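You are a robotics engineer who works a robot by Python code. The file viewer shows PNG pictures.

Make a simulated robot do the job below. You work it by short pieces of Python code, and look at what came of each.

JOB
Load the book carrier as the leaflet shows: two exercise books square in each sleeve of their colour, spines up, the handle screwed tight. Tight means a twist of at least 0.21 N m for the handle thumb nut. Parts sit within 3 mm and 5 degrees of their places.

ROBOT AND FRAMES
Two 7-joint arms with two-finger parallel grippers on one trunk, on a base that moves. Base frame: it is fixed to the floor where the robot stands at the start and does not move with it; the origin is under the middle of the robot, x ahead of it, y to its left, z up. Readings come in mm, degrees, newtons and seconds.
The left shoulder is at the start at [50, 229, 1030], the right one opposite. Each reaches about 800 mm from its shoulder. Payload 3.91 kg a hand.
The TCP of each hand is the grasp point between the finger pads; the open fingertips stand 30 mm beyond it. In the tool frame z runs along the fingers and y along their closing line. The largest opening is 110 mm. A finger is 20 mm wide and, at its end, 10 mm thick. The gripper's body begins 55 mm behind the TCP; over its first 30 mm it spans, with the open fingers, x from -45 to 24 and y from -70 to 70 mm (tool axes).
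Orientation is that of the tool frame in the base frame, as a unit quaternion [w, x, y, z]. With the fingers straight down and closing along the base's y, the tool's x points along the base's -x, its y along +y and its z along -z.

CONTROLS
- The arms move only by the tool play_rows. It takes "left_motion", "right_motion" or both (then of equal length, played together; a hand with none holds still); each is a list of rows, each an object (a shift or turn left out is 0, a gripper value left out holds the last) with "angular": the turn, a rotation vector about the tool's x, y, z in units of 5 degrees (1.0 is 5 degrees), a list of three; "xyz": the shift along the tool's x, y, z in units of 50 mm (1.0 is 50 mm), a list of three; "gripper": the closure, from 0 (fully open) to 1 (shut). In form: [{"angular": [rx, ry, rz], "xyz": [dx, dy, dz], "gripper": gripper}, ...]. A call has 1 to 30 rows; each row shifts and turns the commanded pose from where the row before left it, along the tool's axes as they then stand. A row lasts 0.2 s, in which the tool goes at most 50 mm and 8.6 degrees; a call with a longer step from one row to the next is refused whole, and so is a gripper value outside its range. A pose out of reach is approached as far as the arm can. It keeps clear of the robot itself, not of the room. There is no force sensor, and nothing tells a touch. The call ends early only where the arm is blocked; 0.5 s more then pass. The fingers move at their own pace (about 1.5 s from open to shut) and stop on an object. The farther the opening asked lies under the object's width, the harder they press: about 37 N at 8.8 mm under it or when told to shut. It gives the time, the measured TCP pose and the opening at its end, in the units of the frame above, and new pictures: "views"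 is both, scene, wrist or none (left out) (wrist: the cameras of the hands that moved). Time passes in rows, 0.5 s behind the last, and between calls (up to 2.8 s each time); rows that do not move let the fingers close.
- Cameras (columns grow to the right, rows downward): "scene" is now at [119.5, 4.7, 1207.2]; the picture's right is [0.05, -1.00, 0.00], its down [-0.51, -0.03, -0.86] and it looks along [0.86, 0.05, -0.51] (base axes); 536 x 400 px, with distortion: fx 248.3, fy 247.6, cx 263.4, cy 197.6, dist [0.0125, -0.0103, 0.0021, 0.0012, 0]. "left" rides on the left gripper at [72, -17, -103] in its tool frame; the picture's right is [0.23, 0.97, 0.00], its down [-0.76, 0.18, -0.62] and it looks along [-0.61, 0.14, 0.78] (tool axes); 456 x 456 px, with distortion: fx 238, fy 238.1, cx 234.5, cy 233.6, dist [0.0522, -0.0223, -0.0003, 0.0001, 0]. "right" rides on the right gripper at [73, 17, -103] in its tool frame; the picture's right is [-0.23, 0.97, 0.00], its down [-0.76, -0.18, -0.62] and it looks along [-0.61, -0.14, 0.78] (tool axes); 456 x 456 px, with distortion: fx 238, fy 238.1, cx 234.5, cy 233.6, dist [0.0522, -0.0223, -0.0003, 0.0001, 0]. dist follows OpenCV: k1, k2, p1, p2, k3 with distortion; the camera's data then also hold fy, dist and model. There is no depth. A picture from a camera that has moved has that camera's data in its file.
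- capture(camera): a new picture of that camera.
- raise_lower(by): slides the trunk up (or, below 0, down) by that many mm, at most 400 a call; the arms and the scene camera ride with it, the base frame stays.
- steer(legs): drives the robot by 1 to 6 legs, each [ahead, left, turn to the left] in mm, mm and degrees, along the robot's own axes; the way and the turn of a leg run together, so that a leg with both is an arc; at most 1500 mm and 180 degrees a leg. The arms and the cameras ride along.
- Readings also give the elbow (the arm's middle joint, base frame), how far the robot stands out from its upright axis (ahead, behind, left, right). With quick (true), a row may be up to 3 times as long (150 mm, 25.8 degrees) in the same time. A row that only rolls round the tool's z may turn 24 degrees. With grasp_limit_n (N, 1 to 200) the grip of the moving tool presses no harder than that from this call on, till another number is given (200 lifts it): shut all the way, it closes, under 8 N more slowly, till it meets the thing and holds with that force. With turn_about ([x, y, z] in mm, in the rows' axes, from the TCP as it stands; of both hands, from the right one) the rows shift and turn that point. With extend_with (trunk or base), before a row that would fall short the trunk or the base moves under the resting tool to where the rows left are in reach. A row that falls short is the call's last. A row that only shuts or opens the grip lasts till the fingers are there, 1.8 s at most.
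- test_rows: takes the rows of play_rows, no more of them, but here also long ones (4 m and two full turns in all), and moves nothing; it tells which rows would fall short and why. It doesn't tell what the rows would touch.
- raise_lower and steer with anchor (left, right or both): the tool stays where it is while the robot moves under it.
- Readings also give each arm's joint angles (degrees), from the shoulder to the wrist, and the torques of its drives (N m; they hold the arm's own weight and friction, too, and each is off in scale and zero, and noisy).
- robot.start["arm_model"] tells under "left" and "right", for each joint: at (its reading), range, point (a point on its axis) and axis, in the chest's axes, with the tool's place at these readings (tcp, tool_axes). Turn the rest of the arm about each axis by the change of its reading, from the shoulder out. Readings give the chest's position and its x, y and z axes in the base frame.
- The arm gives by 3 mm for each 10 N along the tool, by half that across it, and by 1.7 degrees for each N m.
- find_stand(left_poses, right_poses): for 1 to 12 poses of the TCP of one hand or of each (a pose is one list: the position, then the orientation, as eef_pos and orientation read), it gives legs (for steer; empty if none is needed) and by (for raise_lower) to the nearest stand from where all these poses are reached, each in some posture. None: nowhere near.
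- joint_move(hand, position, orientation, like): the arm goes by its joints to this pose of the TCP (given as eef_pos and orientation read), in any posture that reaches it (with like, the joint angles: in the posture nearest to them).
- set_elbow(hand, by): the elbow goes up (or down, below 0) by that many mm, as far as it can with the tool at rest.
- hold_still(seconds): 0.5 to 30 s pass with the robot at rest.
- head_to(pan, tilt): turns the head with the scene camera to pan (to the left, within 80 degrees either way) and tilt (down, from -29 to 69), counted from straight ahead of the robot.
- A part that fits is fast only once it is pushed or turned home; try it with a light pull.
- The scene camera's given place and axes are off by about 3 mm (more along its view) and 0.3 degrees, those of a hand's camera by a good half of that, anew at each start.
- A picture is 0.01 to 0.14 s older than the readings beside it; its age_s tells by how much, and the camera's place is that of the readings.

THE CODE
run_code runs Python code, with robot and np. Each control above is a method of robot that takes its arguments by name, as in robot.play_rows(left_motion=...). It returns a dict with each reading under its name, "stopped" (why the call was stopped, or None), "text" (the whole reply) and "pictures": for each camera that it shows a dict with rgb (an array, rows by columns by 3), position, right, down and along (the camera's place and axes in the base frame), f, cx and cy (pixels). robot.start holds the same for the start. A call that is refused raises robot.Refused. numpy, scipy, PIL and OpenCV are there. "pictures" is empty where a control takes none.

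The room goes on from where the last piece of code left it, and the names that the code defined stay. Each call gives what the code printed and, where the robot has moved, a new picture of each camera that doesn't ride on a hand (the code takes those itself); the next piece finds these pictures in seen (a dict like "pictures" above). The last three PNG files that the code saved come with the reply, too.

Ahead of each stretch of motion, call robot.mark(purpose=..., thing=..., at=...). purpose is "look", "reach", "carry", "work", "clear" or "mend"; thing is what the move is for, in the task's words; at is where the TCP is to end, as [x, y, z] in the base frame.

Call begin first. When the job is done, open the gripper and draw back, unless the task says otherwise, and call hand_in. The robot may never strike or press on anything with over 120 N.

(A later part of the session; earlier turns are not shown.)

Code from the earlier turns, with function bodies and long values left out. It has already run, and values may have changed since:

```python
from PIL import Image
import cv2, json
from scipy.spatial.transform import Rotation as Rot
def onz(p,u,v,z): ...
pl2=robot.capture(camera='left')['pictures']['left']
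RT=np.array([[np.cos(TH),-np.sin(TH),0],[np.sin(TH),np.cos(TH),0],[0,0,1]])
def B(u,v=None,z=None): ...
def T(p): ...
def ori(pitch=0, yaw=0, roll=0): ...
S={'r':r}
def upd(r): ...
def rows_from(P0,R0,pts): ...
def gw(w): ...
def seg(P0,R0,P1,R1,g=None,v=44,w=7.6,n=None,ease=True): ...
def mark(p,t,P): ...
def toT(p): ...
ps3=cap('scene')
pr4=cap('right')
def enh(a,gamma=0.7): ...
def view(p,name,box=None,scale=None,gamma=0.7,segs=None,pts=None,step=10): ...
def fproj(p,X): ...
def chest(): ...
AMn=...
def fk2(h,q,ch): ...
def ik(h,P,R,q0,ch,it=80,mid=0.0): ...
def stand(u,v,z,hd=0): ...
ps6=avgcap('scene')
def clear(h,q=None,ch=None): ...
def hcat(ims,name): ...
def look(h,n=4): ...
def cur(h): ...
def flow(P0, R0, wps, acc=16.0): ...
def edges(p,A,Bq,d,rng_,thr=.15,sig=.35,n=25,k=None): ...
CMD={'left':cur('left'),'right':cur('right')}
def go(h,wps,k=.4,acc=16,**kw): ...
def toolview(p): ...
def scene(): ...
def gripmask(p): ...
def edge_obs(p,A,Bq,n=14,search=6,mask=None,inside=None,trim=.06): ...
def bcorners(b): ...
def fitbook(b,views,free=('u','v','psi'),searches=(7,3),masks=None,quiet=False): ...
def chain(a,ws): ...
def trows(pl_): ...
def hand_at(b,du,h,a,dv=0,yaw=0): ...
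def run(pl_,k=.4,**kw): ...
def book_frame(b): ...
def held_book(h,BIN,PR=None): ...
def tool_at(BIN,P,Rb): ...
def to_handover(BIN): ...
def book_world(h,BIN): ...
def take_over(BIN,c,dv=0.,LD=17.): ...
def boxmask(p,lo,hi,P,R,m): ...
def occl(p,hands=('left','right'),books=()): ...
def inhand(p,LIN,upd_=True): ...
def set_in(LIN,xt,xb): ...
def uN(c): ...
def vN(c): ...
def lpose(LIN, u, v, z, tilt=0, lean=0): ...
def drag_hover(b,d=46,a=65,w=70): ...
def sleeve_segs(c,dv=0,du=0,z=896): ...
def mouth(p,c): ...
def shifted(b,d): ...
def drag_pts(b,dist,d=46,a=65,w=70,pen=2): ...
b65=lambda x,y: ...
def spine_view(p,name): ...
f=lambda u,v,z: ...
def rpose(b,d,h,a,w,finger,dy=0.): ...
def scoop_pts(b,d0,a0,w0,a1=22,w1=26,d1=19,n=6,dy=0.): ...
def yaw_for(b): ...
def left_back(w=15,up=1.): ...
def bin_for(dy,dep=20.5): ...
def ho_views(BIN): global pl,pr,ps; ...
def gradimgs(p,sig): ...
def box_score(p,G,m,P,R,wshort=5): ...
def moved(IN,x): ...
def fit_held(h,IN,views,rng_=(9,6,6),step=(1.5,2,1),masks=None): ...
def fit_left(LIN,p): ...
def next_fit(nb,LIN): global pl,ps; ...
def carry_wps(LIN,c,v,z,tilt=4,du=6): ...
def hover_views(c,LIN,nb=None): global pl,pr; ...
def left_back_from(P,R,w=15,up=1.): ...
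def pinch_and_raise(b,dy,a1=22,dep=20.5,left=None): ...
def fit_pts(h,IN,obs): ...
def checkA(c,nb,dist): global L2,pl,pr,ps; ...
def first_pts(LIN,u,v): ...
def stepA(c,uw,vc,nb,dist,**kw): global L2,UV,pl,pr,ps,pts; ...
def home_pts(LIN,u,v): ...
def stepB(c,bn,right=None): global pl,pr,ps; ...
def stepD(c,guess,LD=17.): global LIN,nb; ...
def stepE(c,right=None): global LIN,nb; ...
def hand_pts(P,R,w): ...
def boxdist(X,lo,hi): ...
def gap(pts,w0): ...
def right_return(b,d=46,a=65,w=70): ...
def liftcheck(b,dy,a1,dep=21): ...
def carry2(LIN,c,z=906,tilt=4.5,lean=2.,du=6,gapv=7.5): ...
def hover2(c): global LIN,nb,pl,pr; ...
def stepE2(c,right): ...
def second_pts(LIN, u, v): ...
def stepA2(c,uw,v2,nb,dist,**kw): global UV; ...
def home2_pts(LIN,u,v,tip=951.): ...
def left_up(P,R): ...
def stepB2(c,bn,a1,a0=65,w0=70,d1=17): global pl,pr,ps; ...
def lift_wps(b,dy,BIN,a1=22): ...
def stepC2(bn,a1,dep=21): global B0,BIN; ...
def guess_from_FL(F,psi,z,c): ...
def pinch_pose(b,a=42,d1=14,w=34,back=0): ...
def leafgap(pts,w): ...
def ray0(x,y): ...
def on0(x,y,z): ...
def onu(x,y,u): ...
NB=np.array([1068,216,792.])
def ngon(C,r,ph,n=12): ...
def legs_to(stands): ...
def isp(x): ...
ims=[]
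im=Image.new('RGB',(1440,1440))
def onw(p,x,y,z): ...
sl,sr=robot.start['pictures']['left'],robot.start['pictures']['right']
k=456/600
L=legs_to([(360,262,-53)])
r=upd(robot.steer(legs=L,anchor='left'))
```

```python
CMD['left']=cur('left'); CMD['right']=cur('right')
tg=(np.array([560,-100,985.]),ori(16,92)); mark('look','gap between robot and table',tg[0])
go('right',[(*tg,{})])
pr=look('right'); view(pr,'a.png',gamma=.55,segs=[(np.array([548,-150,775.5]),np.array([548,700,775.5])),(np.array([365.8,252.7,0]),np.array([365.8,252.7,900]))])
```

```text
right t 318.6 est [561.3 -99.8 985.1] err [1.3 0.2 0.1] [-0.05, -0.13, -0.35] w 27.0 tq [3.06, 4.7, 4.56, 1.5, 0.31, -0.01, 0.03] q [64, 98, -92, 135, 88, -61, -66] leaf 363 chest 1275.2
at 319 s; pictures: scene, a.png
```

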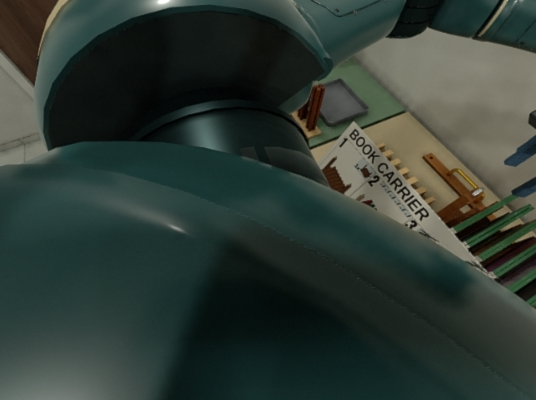

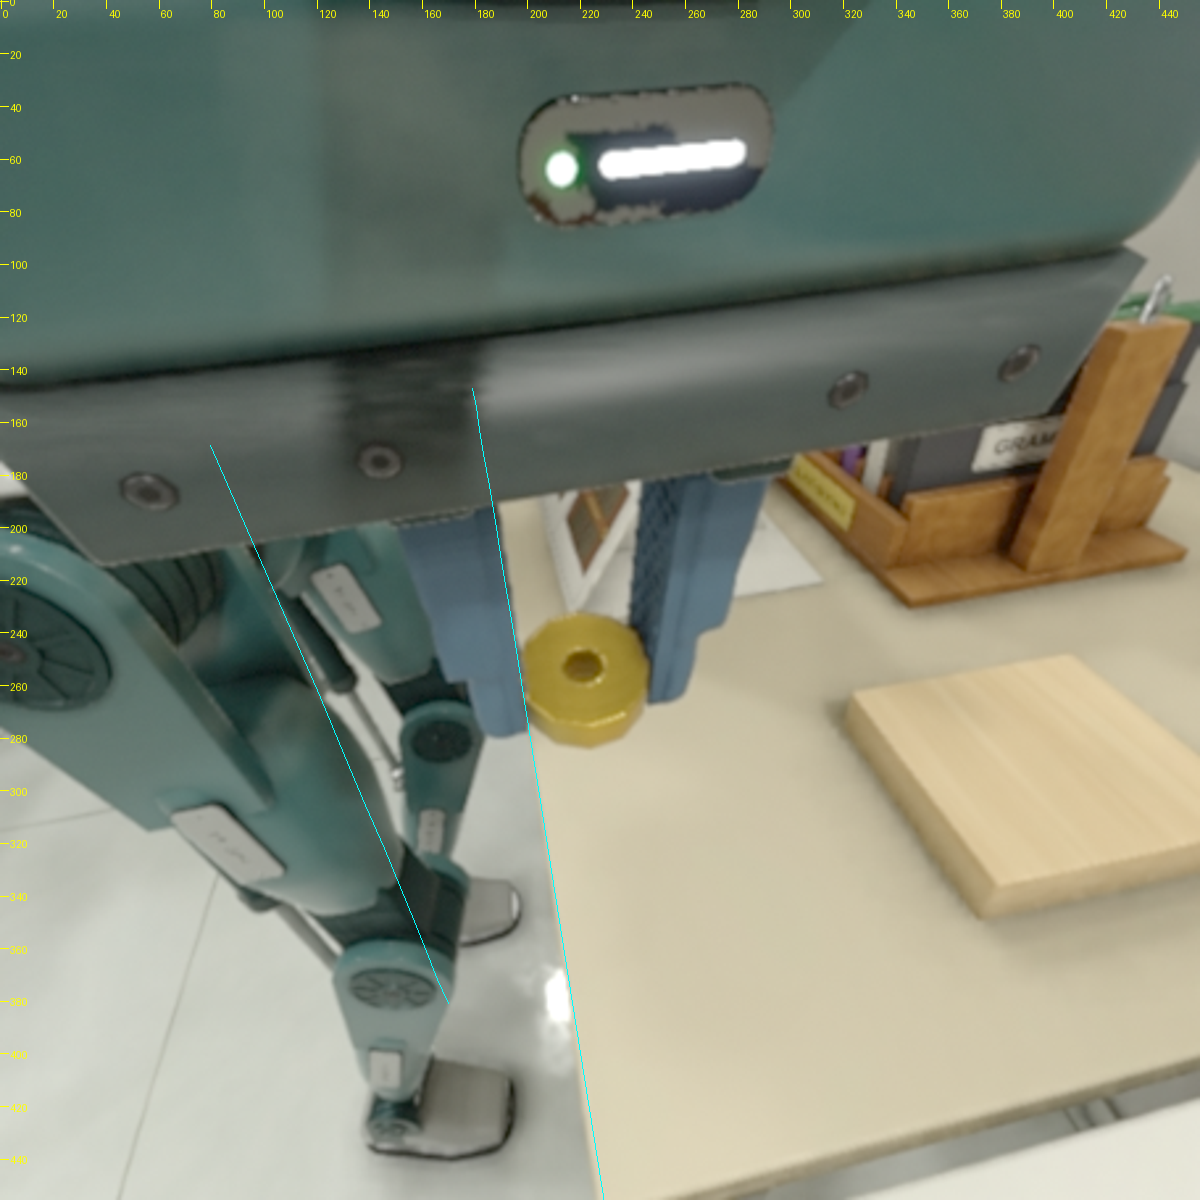

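```python
mark('mend','stand for the handle',CMD['left'][0])
r=upd(robot.steer(legs=[[4,0,0]])); print(r['stopped'],r['time'],r['robot x, y, heading'],r['stands out'],chest()[0])
```

```text
stopped in leg 1: the robot was blocked (the scanner: something stands in the base's way); the commanded pose is now the measured one 320.2 [414.7, 157.5, -21.6] [600.0, 295.0, 425.0, 601.0] [ 365.8  252.7 1275.2]
at 320 s; pictures: scene
```

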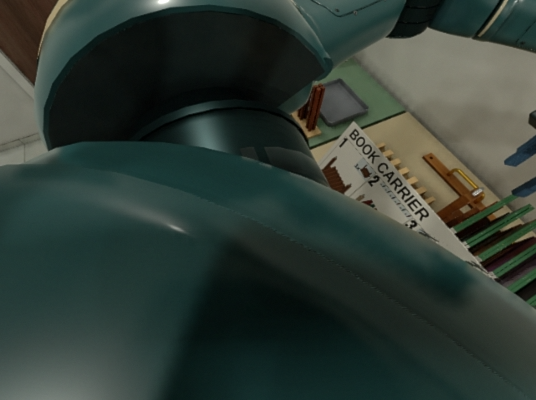

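```python
mark('mend','stand for the handle',CMD['left'][0])
r=upd(robot.steer(legs=[[-20,-2,0],[0,0,-45]],anchor='left')); print(r['stopped'],r['time'],r['robot x, y, heading'],r['stands out'],chest()[0],cur('left')[0],cur('right')[0])
```

```text
stopped in leg 2: the robot was blocked (the scanner: something stands in the base's way); the commanded pose is now the measured one 324.2 [398.7, 164.5, -28.0] [598.0, 295.0, 463.0, 601.0] [ 347.2  254.2 1275.9] [ 930.6  336.1 1059.4] [ 502.9 -117.8  986.3]
at 324 s; pictures: scene
```

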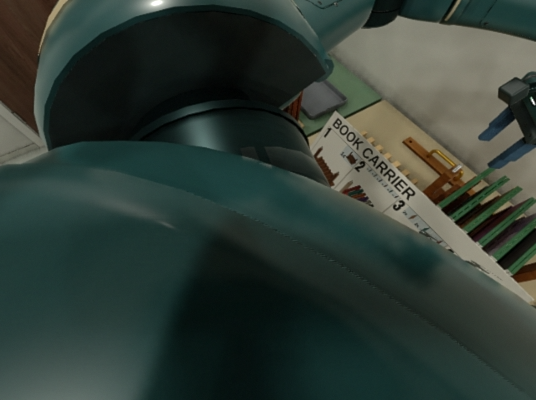

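```python
CMD['left']=cur('left'); CMD['right']=cur('right')
def need(th): return 160*np.cos(np.radians(th))+187*np.sin(np.radians(th))
for th,vv in ((78,345),(84,365),(89,380)):
    uu=548-need(th)-6; q=np.array(S['r']['left_joint angles']); PA,RA=CMD['left']
    path=[(347,254,14),(294,300,42),(296,335,60),(uu,vv,th)]
    for a,b in zip(path[:-1],path[1:]):
        for s in np.linspace(0,1,6)[1:]:
            x=np.array(a)+(np.array(b)-a)*s; ch=stand(x[0],x[1],1276,-x[2]); q,e,pts_=ik('left',PA,RA,q,ch)
    print(th,round(uu),'shoulder',pts_[1].round(),'anchored',q.round(),round(e,1),clear('left',q,ch),'elbow',pts_[3].round())
    for nm,P,R in (('handle',[1088.6,451,808.5],ori(0,-90)),('placed',[922.2,289,984],ori(0,-90)),('nut',[1072,216,808.5],ori(0,-180))):
        P0,R0=fk2('left',q,ch)[:2]
        for P_,R_,_ in seg(P0,R0,P,R,n=10): q,e,pts_=ik('left',P_,R_,q,ch,mid=.02)
        print('   ',nm,q.round(),round(e,1),'leaf',clear('left',q,ch),'elbow',pts_[3].round(),'dist',np.linalg.norm(pts_[5]-pts_[1]).round())
print(AMn['left']['ax'],AMn['left']['pt'])
```

```text
78 326 shoulder [ 560.  344. 1276.] anchored [ 82. 131. -93. 112.  92. -80.  19.] 0.0 253 elbow [ 763.  578. 1302.]
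    handle [-15.  72. -48.  22. 148. -53. -95.] 0.0 leaf 151 elbow [ 840.  419. 1165.] dist 606.0
    placed [ 11. 122. -70. 111. 117. -32. -31.] 0.0 leaf 228 elbow [ 822.  421. 1425.] dist 380.0
    nut [  27.   68.  -60.   33.  106.  -56. -148.] 0.0 leaf 151 elbow [ 849.  335. 1161.] dist 596.0
84 339 shoulder [ 572.  339. 1276.] anchored [ 82. 139. -94. 115.  92. -79.  20.] 0.0 254 elbow [ 767.  580. 1307.]
    handle [ 144.  128. -135.   33.   70.  -67.  -85.] 0.0 leaf 109 elbow [ 815.  458. 1123.] dist 597.0
    placed [  92.  130. -110.  114.   81.  -74.  -21.] 0.0 leaf 215 elbow [ 801.  549. 1262.] dist 368.0
    nut [  42.   76. -105.   41.  140.  -44. -151.] 0.0 leaf 187 elbow [ 873.  312. 1202.] dist 585.0
89 352 shoulder [ 582.  334. 1276.] anchored [ 82. 146. -95. 117.  92. -79.  20.] 0.0 256 elbow [ 769.  580. 1310.]
    handle [ 131.  130. -137.   38.   84.  -62.  -81.] 0.0 leaf 128 elbow [ 824.  473. 1140.] dist 589.0
    placed [  81.  134. -108.  116.   85.  -65.  -19.] 0.0 leaf 227 elbow [ 814.  538. 1303.] dist 358.0
    nut [  42.   80. -114.   47.  150.  -39. -153.] 0.0 leaf 200 elbow [ 885.  299. 1219.] dist 575.0
[array([ 0., -1.,  0.]), array([-0.2,  0. ,  1. ]), array([-0.8, -0.6, -0.2]), array([ 0.4, -0.2, -0.9]), array([-0.5,  0.8, -0.4]), array([-0.8, -0.5,  0. ]), array([0., 0., 1.])] [[ 50.  164.6   0. ]
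 [ 50.  229.    0. ]
 [122.  285.3  17.4]
 [299.7 401.3  66.7]
 [361.5 339.6 111.3]
 [459.7 183.3 198.1]
 [459.7 183.3 143.1]]
at 324 s; pictures: none, as the robot has not moved
```

```python
L=legs_to([(295,300,-34),(295,360,-64),(338,401,-84)]); print(L)
mark('reach','handle',CMD['left'][0])
r=upd(robot.steer(legs=L,anchor='left')); print(r['text']); print(chest()[0],cur('left')[0],cur('right')[0],clear('left'))
```

```text
[[-65.76202049427332, 19.055544757784947, -20.0], [-45.804010904269504, 39.8168192178713, -29.999999999999996], [-27.699739582971528, 52.903564849490216, -20.0]]
time: 335.2
left_eef_pos: [983.6, 100.3, 1059.7]
left_orientation: [-0.003, 0.455, 0.89, 0.001]
left_grip_width: 55.8
left_joint angles: [81.4, 133.2, -93.2, 114.2, 91.7, -79.3, 24.5]
left_joint torques: [-4.21, 0.15, 6.62, -1.54, -0.04, -0.01, -0.11]
left_elbow: [909.5, 385.3, 1305.5]
right_eef_pos: [70.0, 111.3, 986.9]
right_orientation: [0.139, -0.011, 0.99, 0.002]
right_grip_width: 27.0
right_joint angles: [63.5, 98.3, -91.9, 135.0, 87.6, -60.3, -66.1]
right_joint torques: [3.28, 4.09, 4.59, 1.62, 0.3, 0.08, 0.02]
right_elbow: [-113.0, 353.6, 1286.5]
trunk travel left (down, up): [-498.0, 5.0]
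robot x, y, heading: [422.6, 306.1, -98.0]
stands out: [305.0, 295.0, 641.0, 601.0]
chest position: [424.0, 306.4, 1277.0]
chest axes: [[-0.1398, -0.9902, -0.0003], [0.9902, -0.1398, 0.0003], [-0.0004, -0.0002, 1.0]]
head pan, tilt: [72.0, 62.0]
[ 337.3  399.9 1277. ] [ 930.3  335.4 1059.7] [ 40.  125.5 986.4] 253
at 335 s; pictures: scene
```

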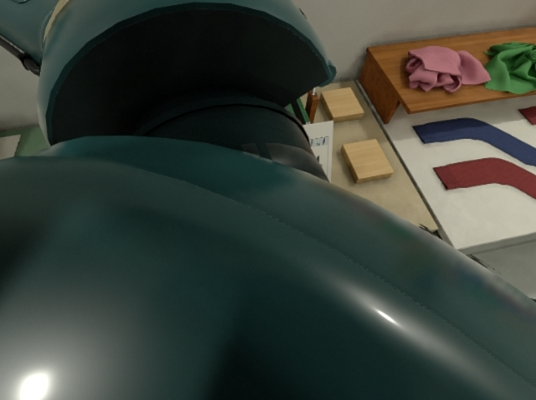

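```python
pl=look('left'); CMD['left']=(pl['P'],pl['R']); CMD['right']=cur('right')
HL=np.array([1089.3,510.8,786]); HR=np.array([1086.8,272.7,786])
print('hole now at px',fproj(pl,HL))
view(pl,'b.png',(30,220,250,360),6,pts=[HL,HR,np.array([921.9,349.1,977])])
tg=np.array([1088.6,451,872.]); Rh=ori(0,-90.6)
lp=flow(*CMD['left'],[(np.array([1050,428,985.]),ori(0,-75),dict(b=70)),(tg,Rh,dict())])
print(len(lp),robot.test_rows(left_motion=rows_from(*CMD['left'],lp))['text'])
mark('reach','handle',tg); run({'left':lp})
print(S['r']['left_elbow'],T(S['r']['left_elbow']))
pl=look('left'); view(pl,'a.png',(100,170,360,456),4.2,pts=[HL,HR,NB])
```

```text
hole now at px [[ 72.3 301.7]]
10 every row is in reach
left t 337.5 est [1090.2  452.1  872.8] err [1.6 1.1 0.8] [0.12, 0.21, 0.08] w 55.8 tq [-4.73, -8.36, 4.63, -1.71, -0.19, 0.1, -0.09] q [116, 119, -140, 51, 97, -62, -71] leaf 179 chest 1276.6
[935.8, 303.4, 1203.3] [ 834.6  520.8 1203.3]
at 338 s; pictures: scene, b.png, a.png
```

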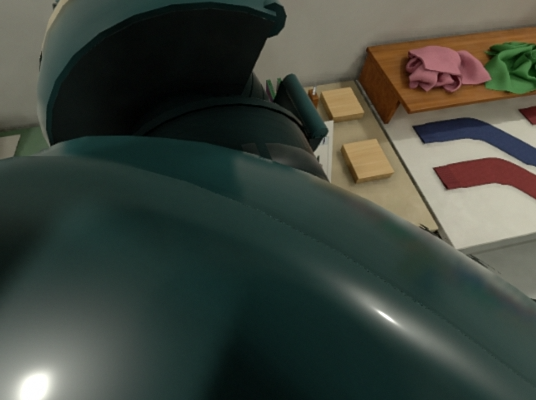

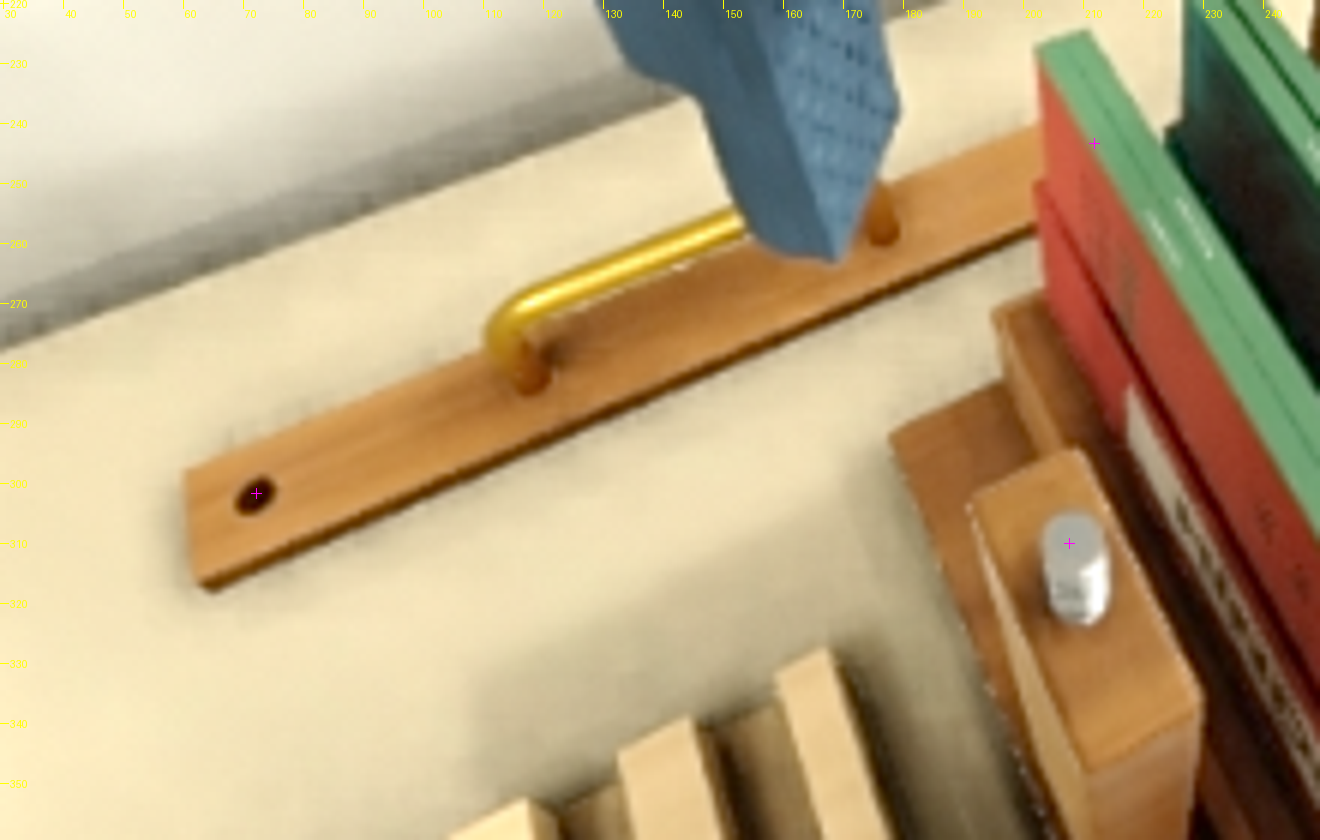

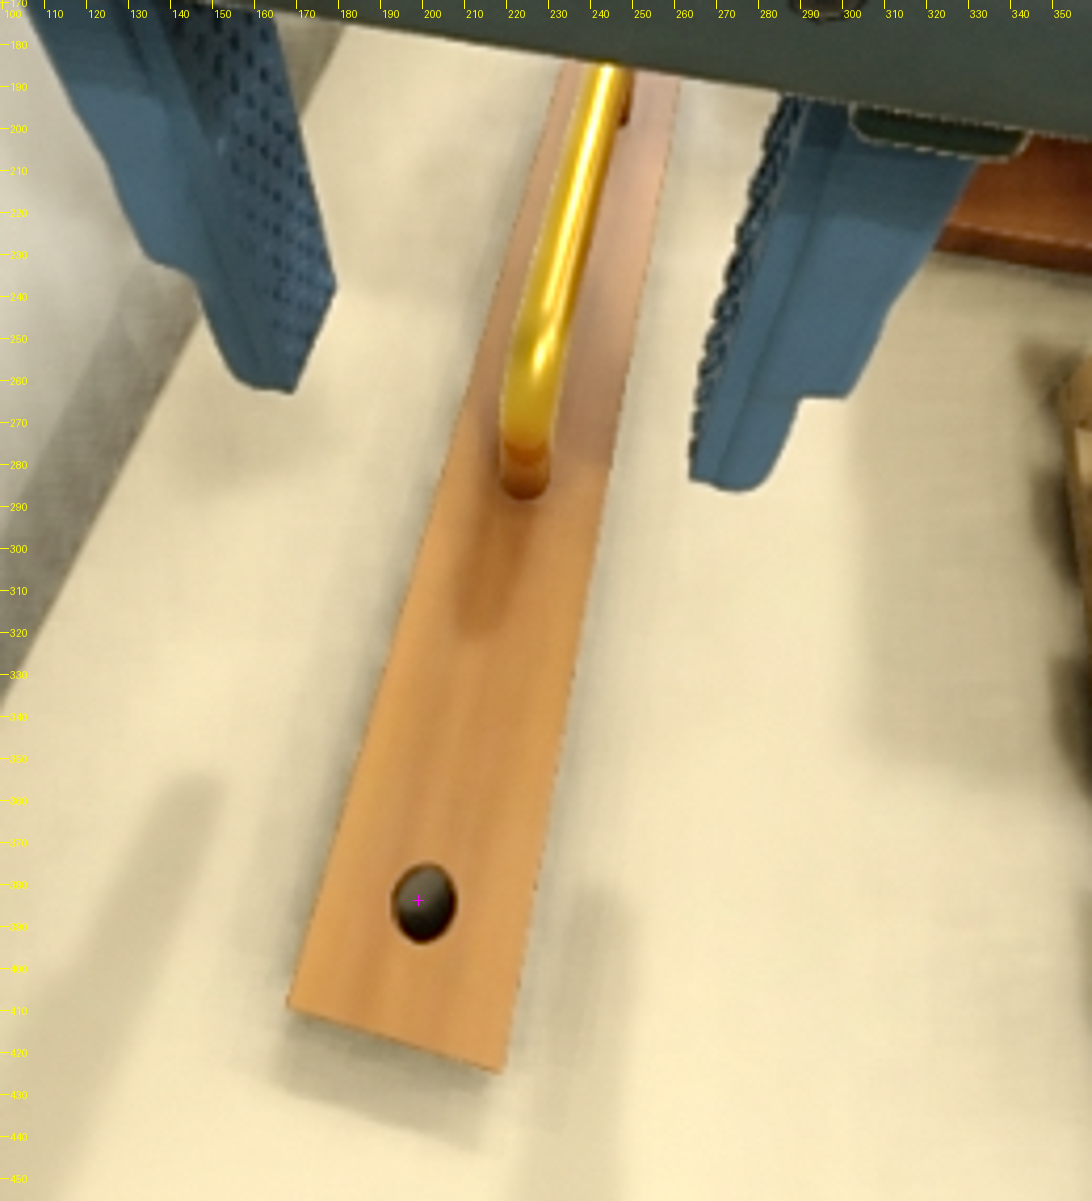

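```python
plH=pl
for z in (783,786):
    print(z,'hole',onz(pl,200.3,384.2,z),'corners',onz(pl,167.7,408.5,z),onz(pl,218.5,425,z))
    for v in (500,470,440,380,350): print('  ',v,edges(pl,[0,v-5,z],[0,v+5,z],[1,0,0],(1065,1112),sig=.4))
print('hole u',edges(pl,[0,510,785],[0,512,785],[1,0,0],(1080,1097),sig=.3),'hole v',edges(pl,[1087.5,0,785],[1089,0,785],[0,1,0],(502,530),sig=.3))
```

```text
783 hole [1088.8  510.6  783. ] corners [1104.9  526.5  783. ] [1072.9  527.1  783. ]
   500 [(1069.55, -7), (1071.95, -16), (1080.35, -3), (1088.0, 3), (1092.0, -3), (1095.65, 3), (1100.65, 3), (1104.3, -16), (1108.75, 10)]
   470 [(1069.0, -6), (1071.8, -22), (1085.7, -4), (1094.85, 5), (1103.95, -14)]
   440 [(1071.55, -27), (1083.15, -16), (1092.05, 7), (1096.1, 10), (1104.35, 19), (1109.2, 6)]
   380 [(1070.4, -12), (1084.7, -32), (1087.45, 44), (1090.2, 57), (1092.1, -62), (1096.0, 12)]
   350 [(1084.4, -22), (1089.8, 105), (1091.75, -103)]
786 hole [1088.5  510.8  786. ] corners [1104.4  526.4  786. ] [1072.9  527.   786. ]
   500 [(1069.6, -7), (1072.0, -16), (1080.2, -3), (1087.8, 3), (1091.7, -3), (1095.35, 3), (1100.25, 3), (1103.8, -16), (1108.15, 10)]
   470 [(1069.0, -6), (1071.8, -22), (1085.45, -4), (1094.6, 6), (1103.45, -14)]
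   440 [(1066.25, -5), (1071.5, -28), (1083.05, -16), (1091.85, 6), (1095.6, 9), (1103.85, 19), (1108.6, 6)]
   380 [(1070.4, -12), (1084.45, -31), (1087.2, 42), (1089.9, 62), (1091.8, -68)]
   350 [(1084.05, -20), (1089.4, 107), (1091.45, -106)]
hole u [(1083.45, -77), (1087.75, 12), (1093.5, 60)] hole v [(505.85, -54), (511.8, -16), (515.8, 94), (526.7, -31)]
at 338 s; pictures: none, as the robot has not moved
```

```python
CMD['left']=(pl['P'],pl['R']); tg=np.array([1087.7,451,807.8]); Rh=ori(0,-90.7)
mark('reach','handle',tg)
go('left',[(tg+[0,0,28],Rh,dict(b=8,v=32,g=gw(48))),(tg,Rh,dict(v=20))],k=0,acc=12)
print(T(S['r']['left_elbow']))
pl=look('left'); view(pl,'a.png',(120,170,330,456),4.2,pts=[[1088.5,510.8,785]])
```

```text
left t 338.9 est [1086.4  449.8  809.8] err [-1.3 -1.2  2. ] [0.06, 0.05, -0.45] w 47.7 tq [-2.68, -10.35, 2.41, -0.44, -0.06, 0.11, -0.22] q [143, 125, -146, 36, 79, -64, -79] leaf 122 chest 1277.8
[ 821.1  489.6 1134.1]
at 339 s; pictures: scene, a.png
```

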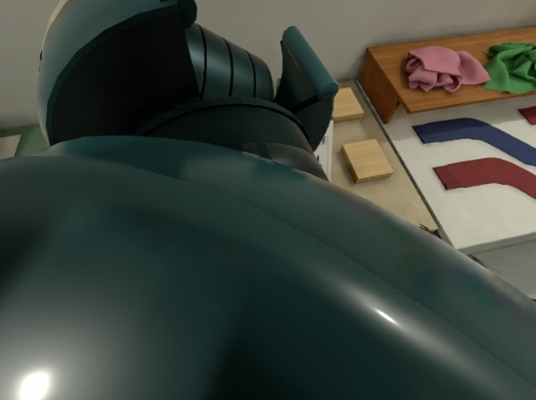

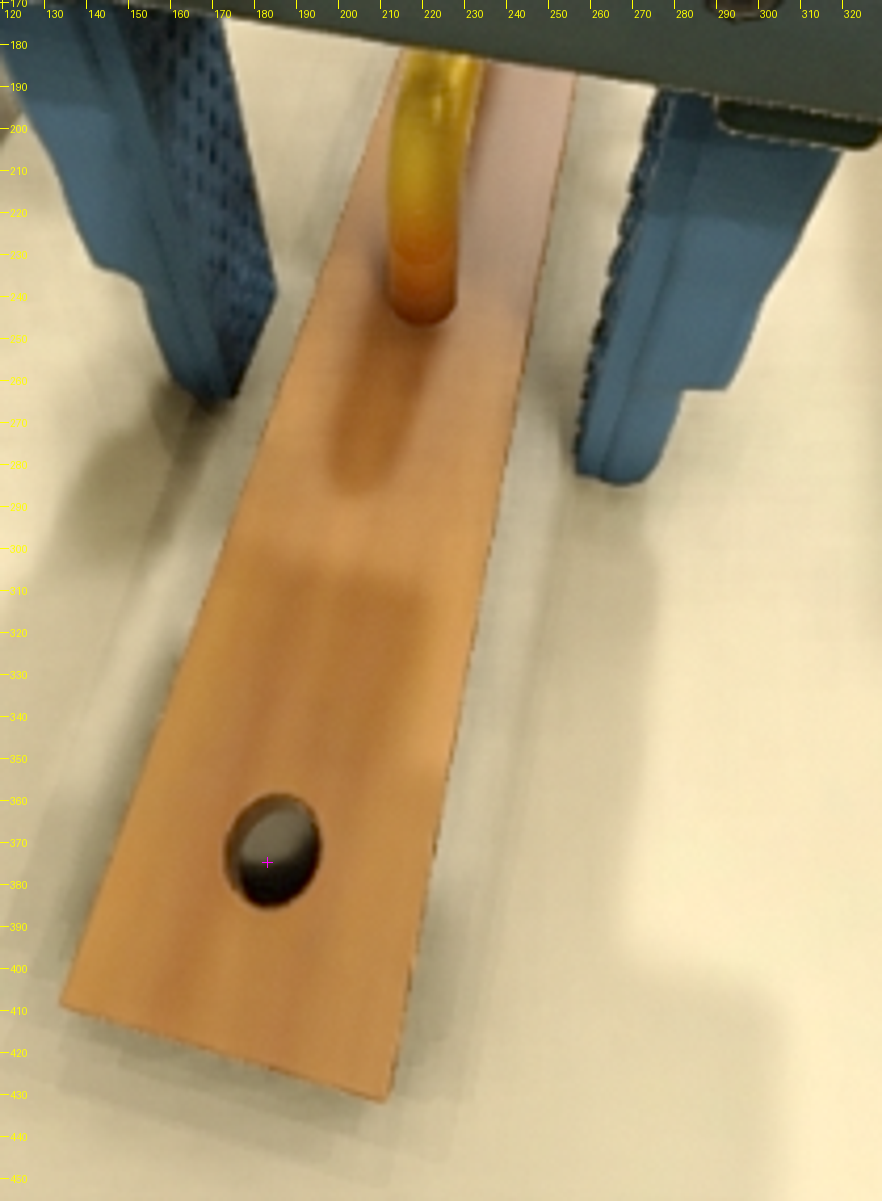

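```python
for z in (782,784,786,788):
    a,b=onz(plH,167.7,408.5,z),onz(plH,218.5,425,z); c_,d_=onz(pl,133.8,408,z),onz(pl,212,432.3,z)
    print(z,np.linalg.norm(a-b).round(2),np.linalg.norm(c_-d_).round(2),onz(plH,200.3,384.2,z),onz(pl,184.3,372,z))
for z in (783,785):
    print(z,[ (v,[e for e in edges(p,[0,v-4,z],[0,v+4,z],[1,0,0],(1068,1108),sig=.3) if abs(e[1])>12]) for p in (plH,pl) for v in (490,)])
print(pl['P'])
```

```text
782 32.18 33.01 [1088.8  510.5  782. ] [1088.8  509.4  782. ]
784 31.84 32.49 [1088.7  510.7  784. ] [1088.5  509.6  784. ]
786 31.5 31.96 [1088.5  510.8  786. ] [1088.2  509.8  786. ]
788 31.16 31.44 [1088.4  510.9  788. ] [1087.9  509.9  788. ]
783 [(490, [(1071.95, -17), (1104.15, -15)]), (490, [(1071.5, -27), (1104.7, 29)])]
785 [(490, [(1071.95, -17), (1103.8, -15)]), (490, [(1071.45, -27), (1104.15, 31)])]
[1086.4  449.8  809.8]
at 339 s; pictures: none, as the robot has not moved
```

```python
P,R=CMD['left']; P=P+[.6,0,-1.6]; Rp=ori(0,-89.6); tg=np.array([922.3,289.3,1024.])
lp=[(P,R,None),(P,R,1.0)]+flow(P,R,[(np.array([1083,440,900.]),R,dict(b=40,v=40)),(np.array([1050,400,1030.]),R,dict(b=50)),(tg+[8,8,8],Rp,dict(b=12)),(tg,Rp,dict(v=24))])
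for P_,_,_ in lp: print(P_.round(),end=' ')
mark('carry','handle',tg); run({'left':lp},grasp_limit_n=32)
print(T(S['r']['left_elbow']))
pl=look('left'); SL=np.array([921.9,349.1,977]); SR=np.array([923.5,110,977]); view(pl,'a.png',(60,170,400,456),4,pts=[SL,SR])
```

```text
[1088.  451.  806.] [1088.  451.  806.] [1088.  450.  816.] [1086.  447.  840.] [1084.  442.  876.] [1079.  435.  915.] [1069.  423.  956.] [1058.  410.  997.] [1038.  391. 1023.] [1009.  365. 1031.] [ 975.  336. 1031.] [ 945.  310. 1032.] [ 928.  295. 1029.] [ 922.  289. 1024.] left t 342.6 est [ 920.4  290.4 1022.8] err [-1.9  1.1 -1.2] [-0.05, -0.07, -0.08] w 31.5 tq [-2.49, -5.0, 7.29, 0.38, 0.07, 0.13, -0.18] q [111, 130, -110, 114, 77, -92, -19] leaf 175 chest 1277.4
[ 805.1  567.  1204.3]
at 343 s; pictures: scene, a.png
```

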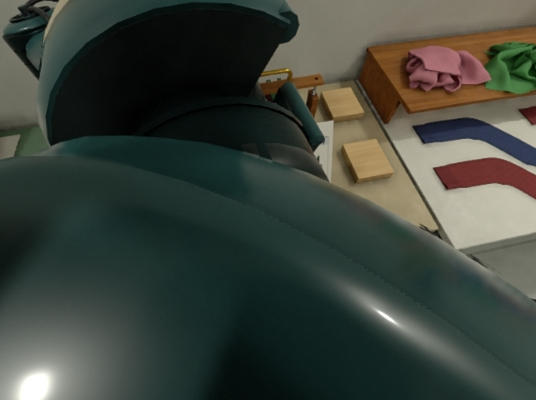

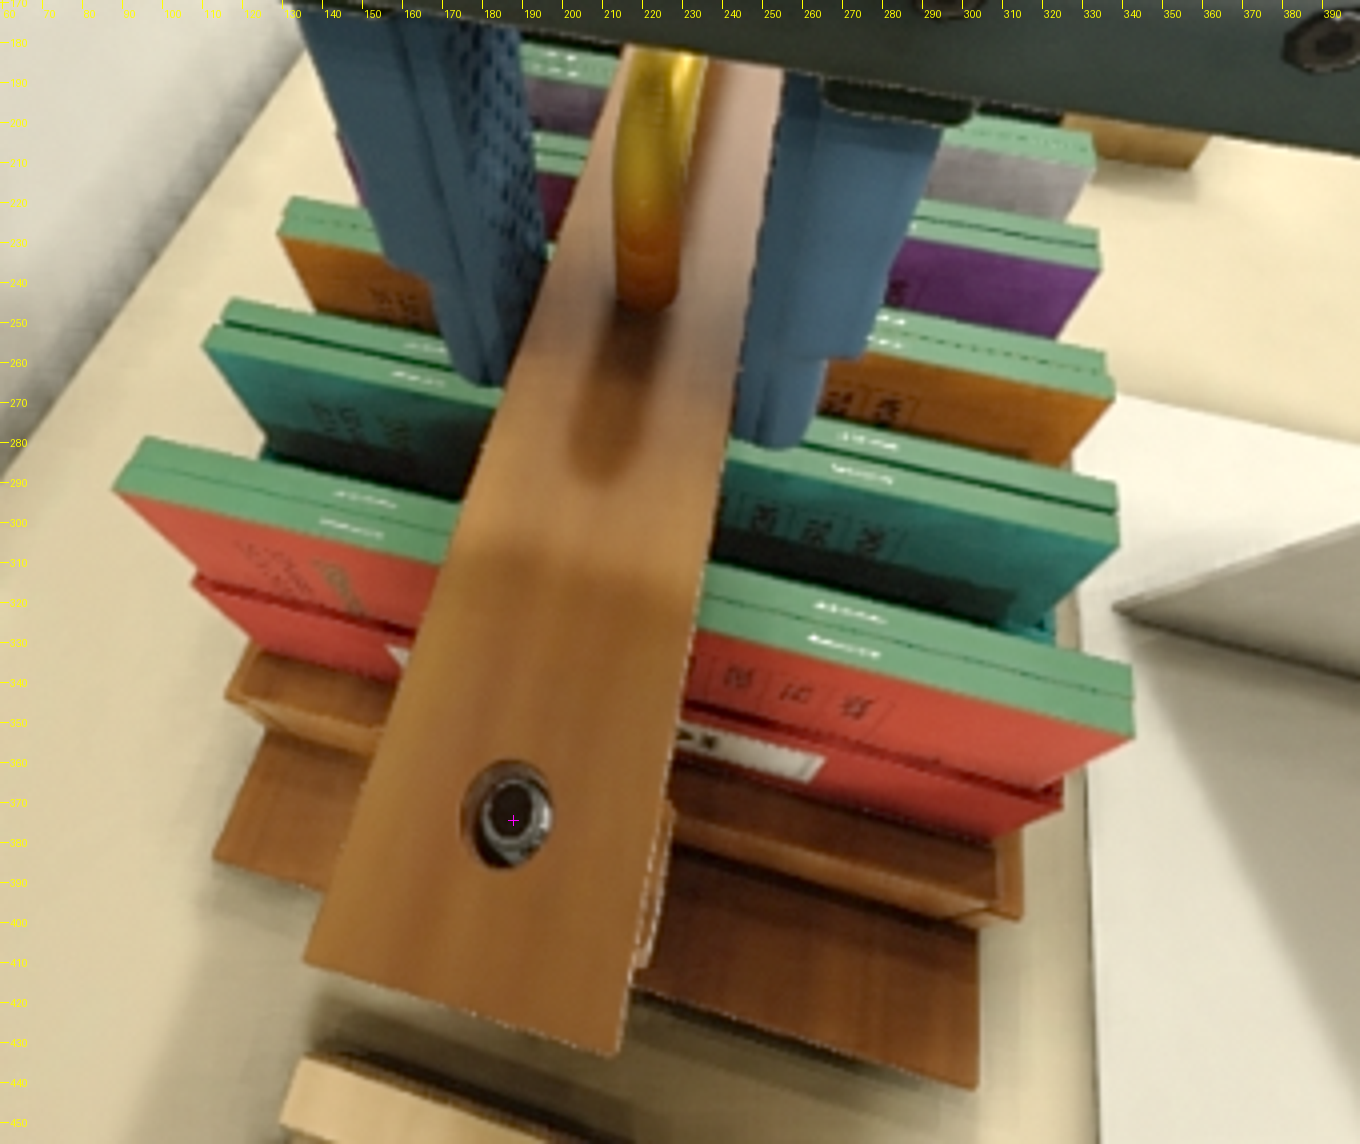

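```python
c=toolview(pl); ps=scene()
for z in (22,24,26):
    e=[[x for x in edges(c,[x0-3,0,z],[x0+3,0,z],[0,1,0],(-20,20),sig=.3) if abs(x[1])>10 and abs(abs(x[0])-16)<2] for x0 in (70,50,30,15)]
    print(z,e)
z=24
print('hole y',edges(c,[59,0,z],[61,0,z],[0,1,0],(-8,8),sig=.25)); print('hole x',edges(c,[0,-.7,z],[0,.7,z],[1,0,0],(51,68),sig=.25))
print('hole centre',onz(c,186,372.8,z),'ends',onz(c,135.5,409.5,z),onz(c,213.7,433,z),'bow',onz(c,221,243,z))
print('stud',onz(pl,187.7,372.8,977))
for u in (842,870,975,1005): print(u,[e for e in edges(pl,[u-6,0,948],[u+6,0,948],[0,1,0],(296,320),sig=.3) if abs(e[1])>14])
ims=[]
view(pl,'tmp_.jpg',(166,352,206,392),18,pts=[SL]); ims.append(Image.open('tmp_.jpg').copy())
P,R=pl['P'],pl['R']; HRw=P+R@[60-238.5,0,24]
view(ps,'tmp_.jpg',(290,62,340,112),14.4,pts=[SR,HRw]); ims.append(Image.open('tmp_.jpg').copy()); hcat(ims,'a.png'); print(HRw,P+R@[60,0,24])
```

```text
22 [[(-17.9, 29), (-16.65, 41), (-15.9, -22)], [(-16.5, 54), (15.25, -24)], [(-16.25, 55), (15.5, -51)], [(-16.0, 25), (15.45, -30)]]
24 [[(-17.9, 29), (-16.65, 42), (-15.85, -22)], [(-16.5, 54), (15.8, -25)], [(-16.25, 51), (16.05, -45)], [(-16.1, 25), (16.05, -32)]]
26 [[(-17.9, 28), (-16.65, 42), (-15.85, -23)], [(-16.45, 54), (16.35, -26)], [(-16.25, 48), (16.55, -40)], [(-16.05, 29), (16.65, -37)]]
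hole y [(-4.9, 67), (-4.05, -62), (-2.85, -68), (1.55, 36), (2.35, -23), (4.8, 34)]
hole x [(55.05, -40), (56.85, 13), (57.5, -38), (62.0, 53), (62.85, -41), (64.85, 67)]
hole centre [60.1 -0.2 24. ] ends [76.  15.4 24. ] [ 75.7 -16.4  24. ] bow [-7.8  0.2 24. ]
stud [922.3 348.4 977. ]
842 [(301.9, -29), (313.0, -35)]
870 [(302.25, 73), (307.3, -20), (308.35, 20), (313.3, -39)]
975 [(303.2, 63), (310.9, 18), (311.95, -19), (314.25, -31)]
1005 [(303.55, -59), (314.55, -29), (318.05, 18)]
[921.4 111.8 999. ] [920.1 350.3 998.8]
at 343 s; pictures: a.png
```

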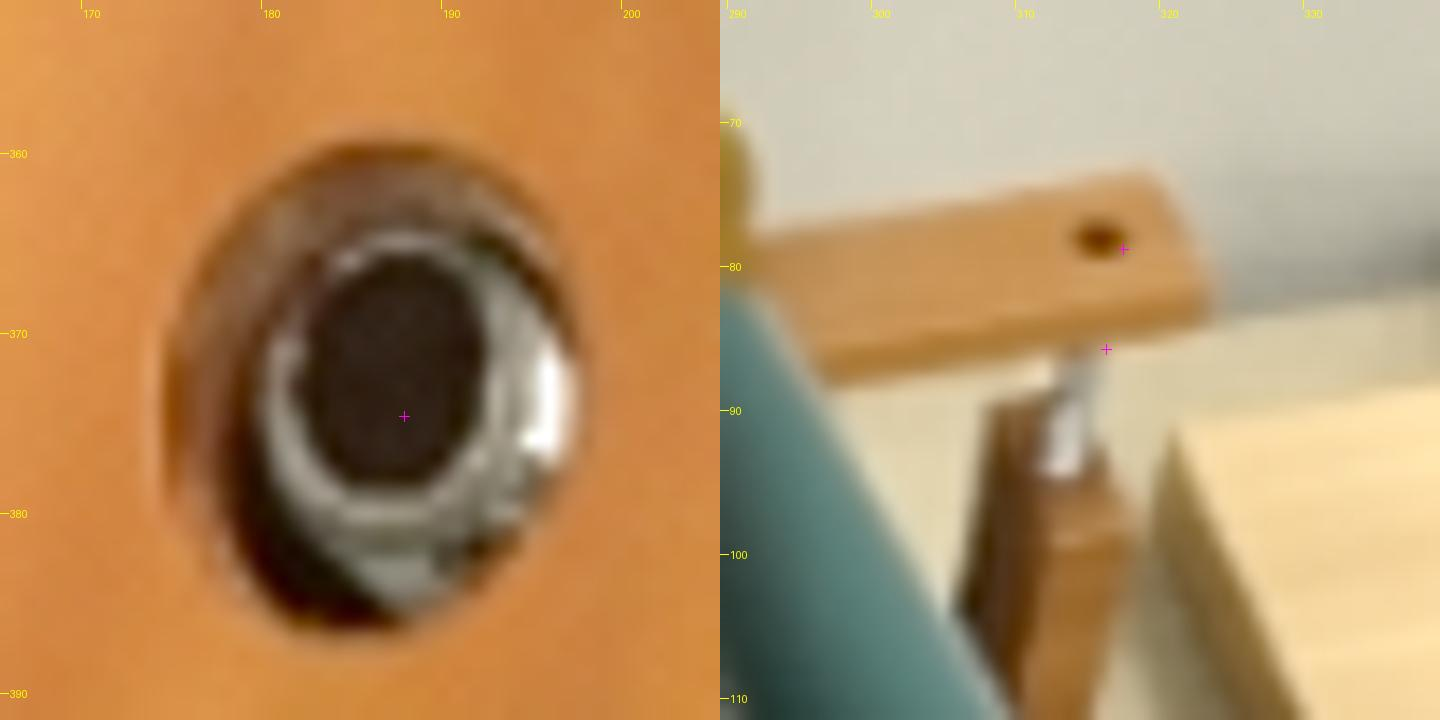

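```python
HIN=np.array([60,-.1,24.]); SL=np.array([*onz(pl,187.1,372.2,977)[:2],977]); print(SL)
CMD['left']=(pl['P'],pl['R']); yaw0=np.degrees(np.arctan2(pl['R'][1,0],pl['R'][0,0]))-180; print(yaw0)
def hpose(dz,yaw,du=0,dv=0): R=ori(0,yaw); return SL+[du,dv,dz]-R@HIN,R
YH=(yaw0+180)%360-180-.27
tg=hpose(8+4.,YH,.5,-.2); mark('carry','handle',hpose(-17,YH)[0])
run({'left':seg(*CMD['left'],*tg,n=2)},k=0)
pl=look('left'); ps=scene(); P,R=pl['P'],pl['R']; ims=[]
view(pl,'tmp_.jpg',(166,352,206,392),18,pts=[SL,P+R@HIN,P+R@(HIN+[0,0,8])]); ims.append(Image.open('tmp_.jpg').copy())
view(ps,'tmp_.jpg',(290,62,340,112),14.4,pts=[SR,P+R@[60-238.5,1.6,24]]); ims.append(Image.open('tmp_.jpg').copy()); hcat(ims,'a.png'); print(P+R@HIN,P+R@[60-238.5,1.6,24])
```

```text
[922.7 348.2 977. ]
-89.67629698946313
left t 343.5 est [ 923.6  287.2 1013.4] err [ 0.3 -0.8  0.4] [-0.02, -0.04, 0.26] w 31.5 tq [-1.95, -4.6, 6.9, 0.25, -0.11, 0.18, -0.19] q [111, 129, -112, 113, 76, -90, -19] leaf 176 chest 1277.4
[923.2 347.2 989.3] [926.2 108.7 989.4]
at 343 s; pictures: scene, a.png
```

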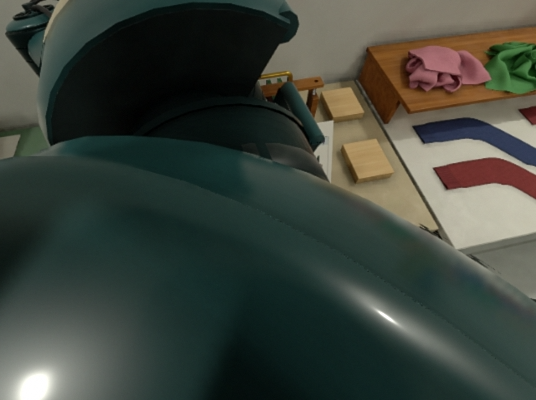

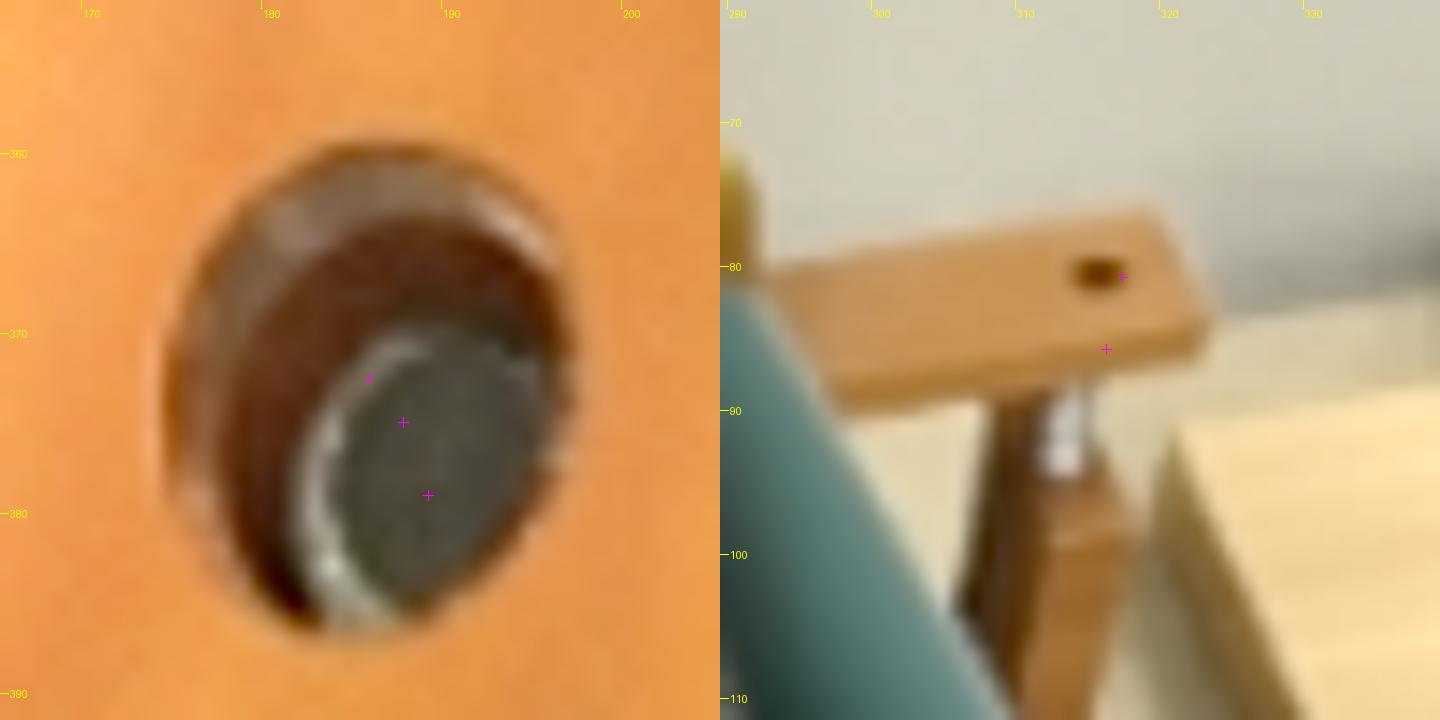

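```python
def hp2(dz): return hpose(dz,YH-.22,-.3,.3)
lp=chain(CMD['left'],[(hp2(10.),1),(hp2(4),1),(hp2(-6),1),(hp2(-17.),2)])
mark('carry','handle',lp[-1][0]); run({'left':lp},k=0)
pl=look('left'); ps=scene(); P,R=pl['P'],pl['R']; ims=[]
view(pl,'tmp_.jpg',(110,170,300,456),3,pts=[SL,P+R@HIN]); ims.append(Image.open('tmp_.jpg').copy())
view(ps,'tmp_.jpg',(280,62,340,122),14.3,pts=[SR]); ims.append(Image.open('tmp_.jpg').copy()); hcat(ims,'a.png')
```

```text
left t 344.8 est [922.8 288.9 986.2] err [0.5 0.3 2.2] [0.01, -0.04, -0.08] w 31.5 tq [-2.11, -5.96, 5.28, 0.3, 0.19, 0.57, -0.05] q [112, 129, -117, 111, 74, -86, -20] leaf 174 chest 1279.0
at 345 s; pictures: scene, a.png
```

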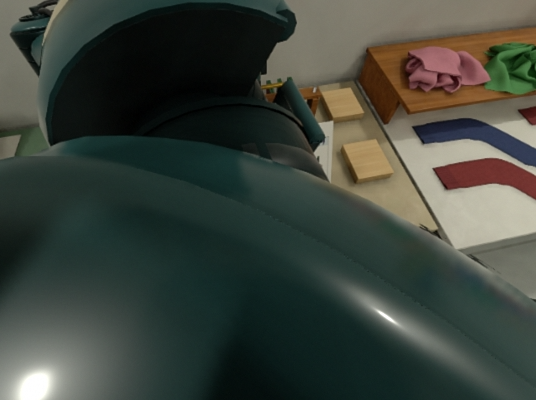

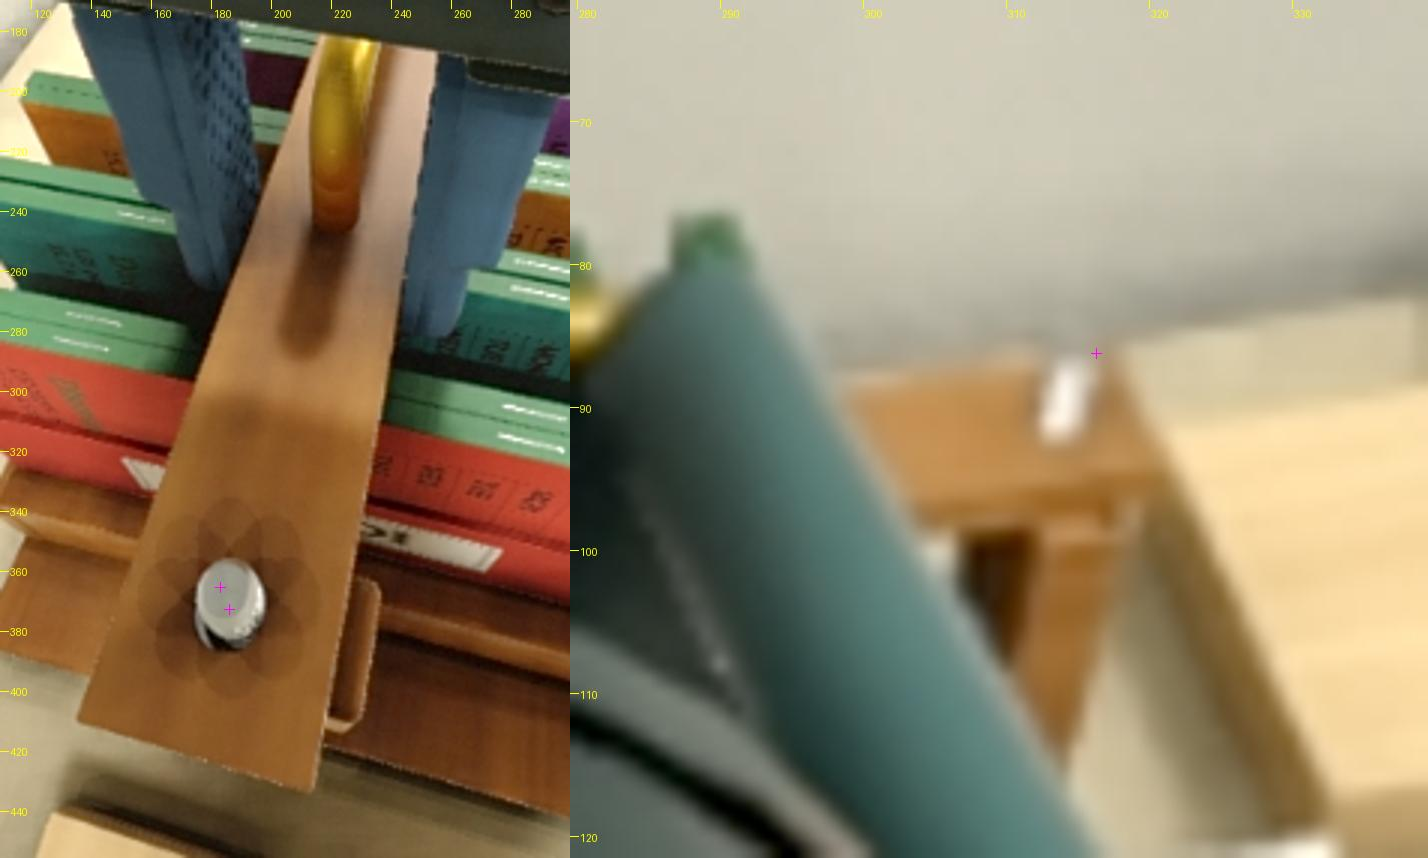

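```python
BARZ=pl['P'][2]-24; SL2=onz(pl,185.5,367.5,977); print(BARZ,SL2)
print('table far edge',onz(plH,100,338,775.5),onz(plH,182,175,775.5),'shelf back',onz(ps6,362,153,893.5))
P,R=pl['P'],pl['R']; CMD['left']=(P,R)
hvB=(np.array([1073,216,905.]),ori(0,-179.6))
lp=[(P,R,gw(46))]+flow(P,R,[(P+[0,0,62],R,dict(b=22,v=36)),(np.array([1060,226,1040.]),ori(0,-170),dict(b=30,w=8.5)),(*hvB,dict())])
print(len(lp),robot.test_rows(left_motion=rows_from(P,R,lp))['text'])
lp2=lp+flow(*hvB,[(np.array([1073,216,808.]),hvB[1],{})])
print(len(lp2),robot.test_rows(left_motion=rows_from(P,R,lp2))['text'])
q=S['r']['left_joint angles']
for P_,R_,_ in lp2:
    q,e,pts_=ik('left',P_,R_,q,chest()); print(P_.round(),np.round(q),round(e,1),clear('left',q),pts_[3].round())
```

```text
962.1959558648103 [921.5 348.6 977. ]
table far edge [1169.7  498.9  775.5] [1168.9  310.8  775.5] shelf back [1174.8 -176.8  893.5]
18 every row is in reach
23 every row is in reach
[923. 289. 986.] [ 112.  129. -117.  111.   74.  -86.  -20.] 0.0 174 [ 804.  564. 1204.]
[923. 289. 996.] [ 111.  129. -115.  112.   75.  -87.  -20.] 0.1 175 [ 804.  564. 1205.]
[ 923.  289. 1020.] [ 111.  129. -111.  113.   76.  -91.  -20.] 0.0 178 [ 804.  565. 1208.]
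[ 926.  288. 1045.] [ 110.  128. -106.  113.   79.  -95.  -22.] 0.0 182 [ 807.  563. 1212.]
[ 939.  282. 1047.] [ 110.  126. -106.  110.   79.  -95.  -30.] 0.0 187 [ 814.  555. 1216.]
[ 953.  275. 1046.] [ 110.  124. -106.  106.   80.  -94.  -40.] 0.0 191 [ 822.  545. 1220.]
[ 967.  269. 1046.] [ 110.  121. -107.  103.   80.  -93.  -49.] 0.0 196 [ 829.  536. 1224.]
[ 981.  262. 1045.] [ 110.  119. -107.   99.   81.  -92.  -59.] 0.0 200 [ 836.  525. 1228.]
[ 995.  256. 1044.] [ 110.  117. -108.   95.   81.  -91.  -69.] 0.0 203 [ 843.  515. 1232.]
[1009.  249. 1043.] [ 110.  114. -109.   90.   82.  -90.  -79.] 0.0 207 [ 849.  503. 1236.]
[1023.  243. 1042.] [ 110.  111. -109.   86.   83.  -89.  -89.] 0.0 210 [ 855.  491. 1240.]
[1038.  236. 1041.] [ 110.  109. -110.   81.   84.  -88.  -99.] 0.0 214 [ 860.  479. 1244.]
[1052.  230. 1040.] [ 111.  106. -112.   76.   85.  -87. -110.] 0.0 217 [ 865.  465. 1249.]
[1062.  225. 1021.] [ 110.  103. -117.   72.   88.  -82. -118.] 0.0 220 [ 869.  452. 1252.]
[1066.  221.  977.] [ 109.   99. -127.   67.   94.  -72. -122.] 0.2 222 [ 874.  435. 1256.]
[1070.  218.  939.] [ 107.   94. -138.   62.  105.  -62. -128.] 0.0 226 [ 878.  407. 1263.]
[1072.  217.  914.] [ 103.   88. -146.   57.  117.  -55. -134.] 0.1 229 [ 880.  381. 1268.]
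[1073.  216.  905.] [  98.   86. -146.   56.  123.  -53. -137.] 0.0 229 [ 880.  369. 1268.]
[1073.  216.  896.] [  94.   84. -146.   54.  127.  -51. -139.] 0.0 228 [ 880.  360. 1266.]
[1073.  216.  873.] [  85.   79. -146.   50.  138.  -47. -144.] 0.0 222 [ 878.  338. 1257.]
[1073.  216.  840.] [  71.   73. -143.   43.  153.  -45. -152.] 0.1 206 [ 871.  313. 1230.]
[1073.  216.  817.] [  61.   68. -139.   36.  162.  -45. -156.] 0.1 187 [ 863.  301. 1204.]
[1073.  216.  808.] [  55.   67. -134.   32.  162.  -46. -156.] 0.0 177 [ 859.  300. 1192.]
at 345 s; pictures: scene
```

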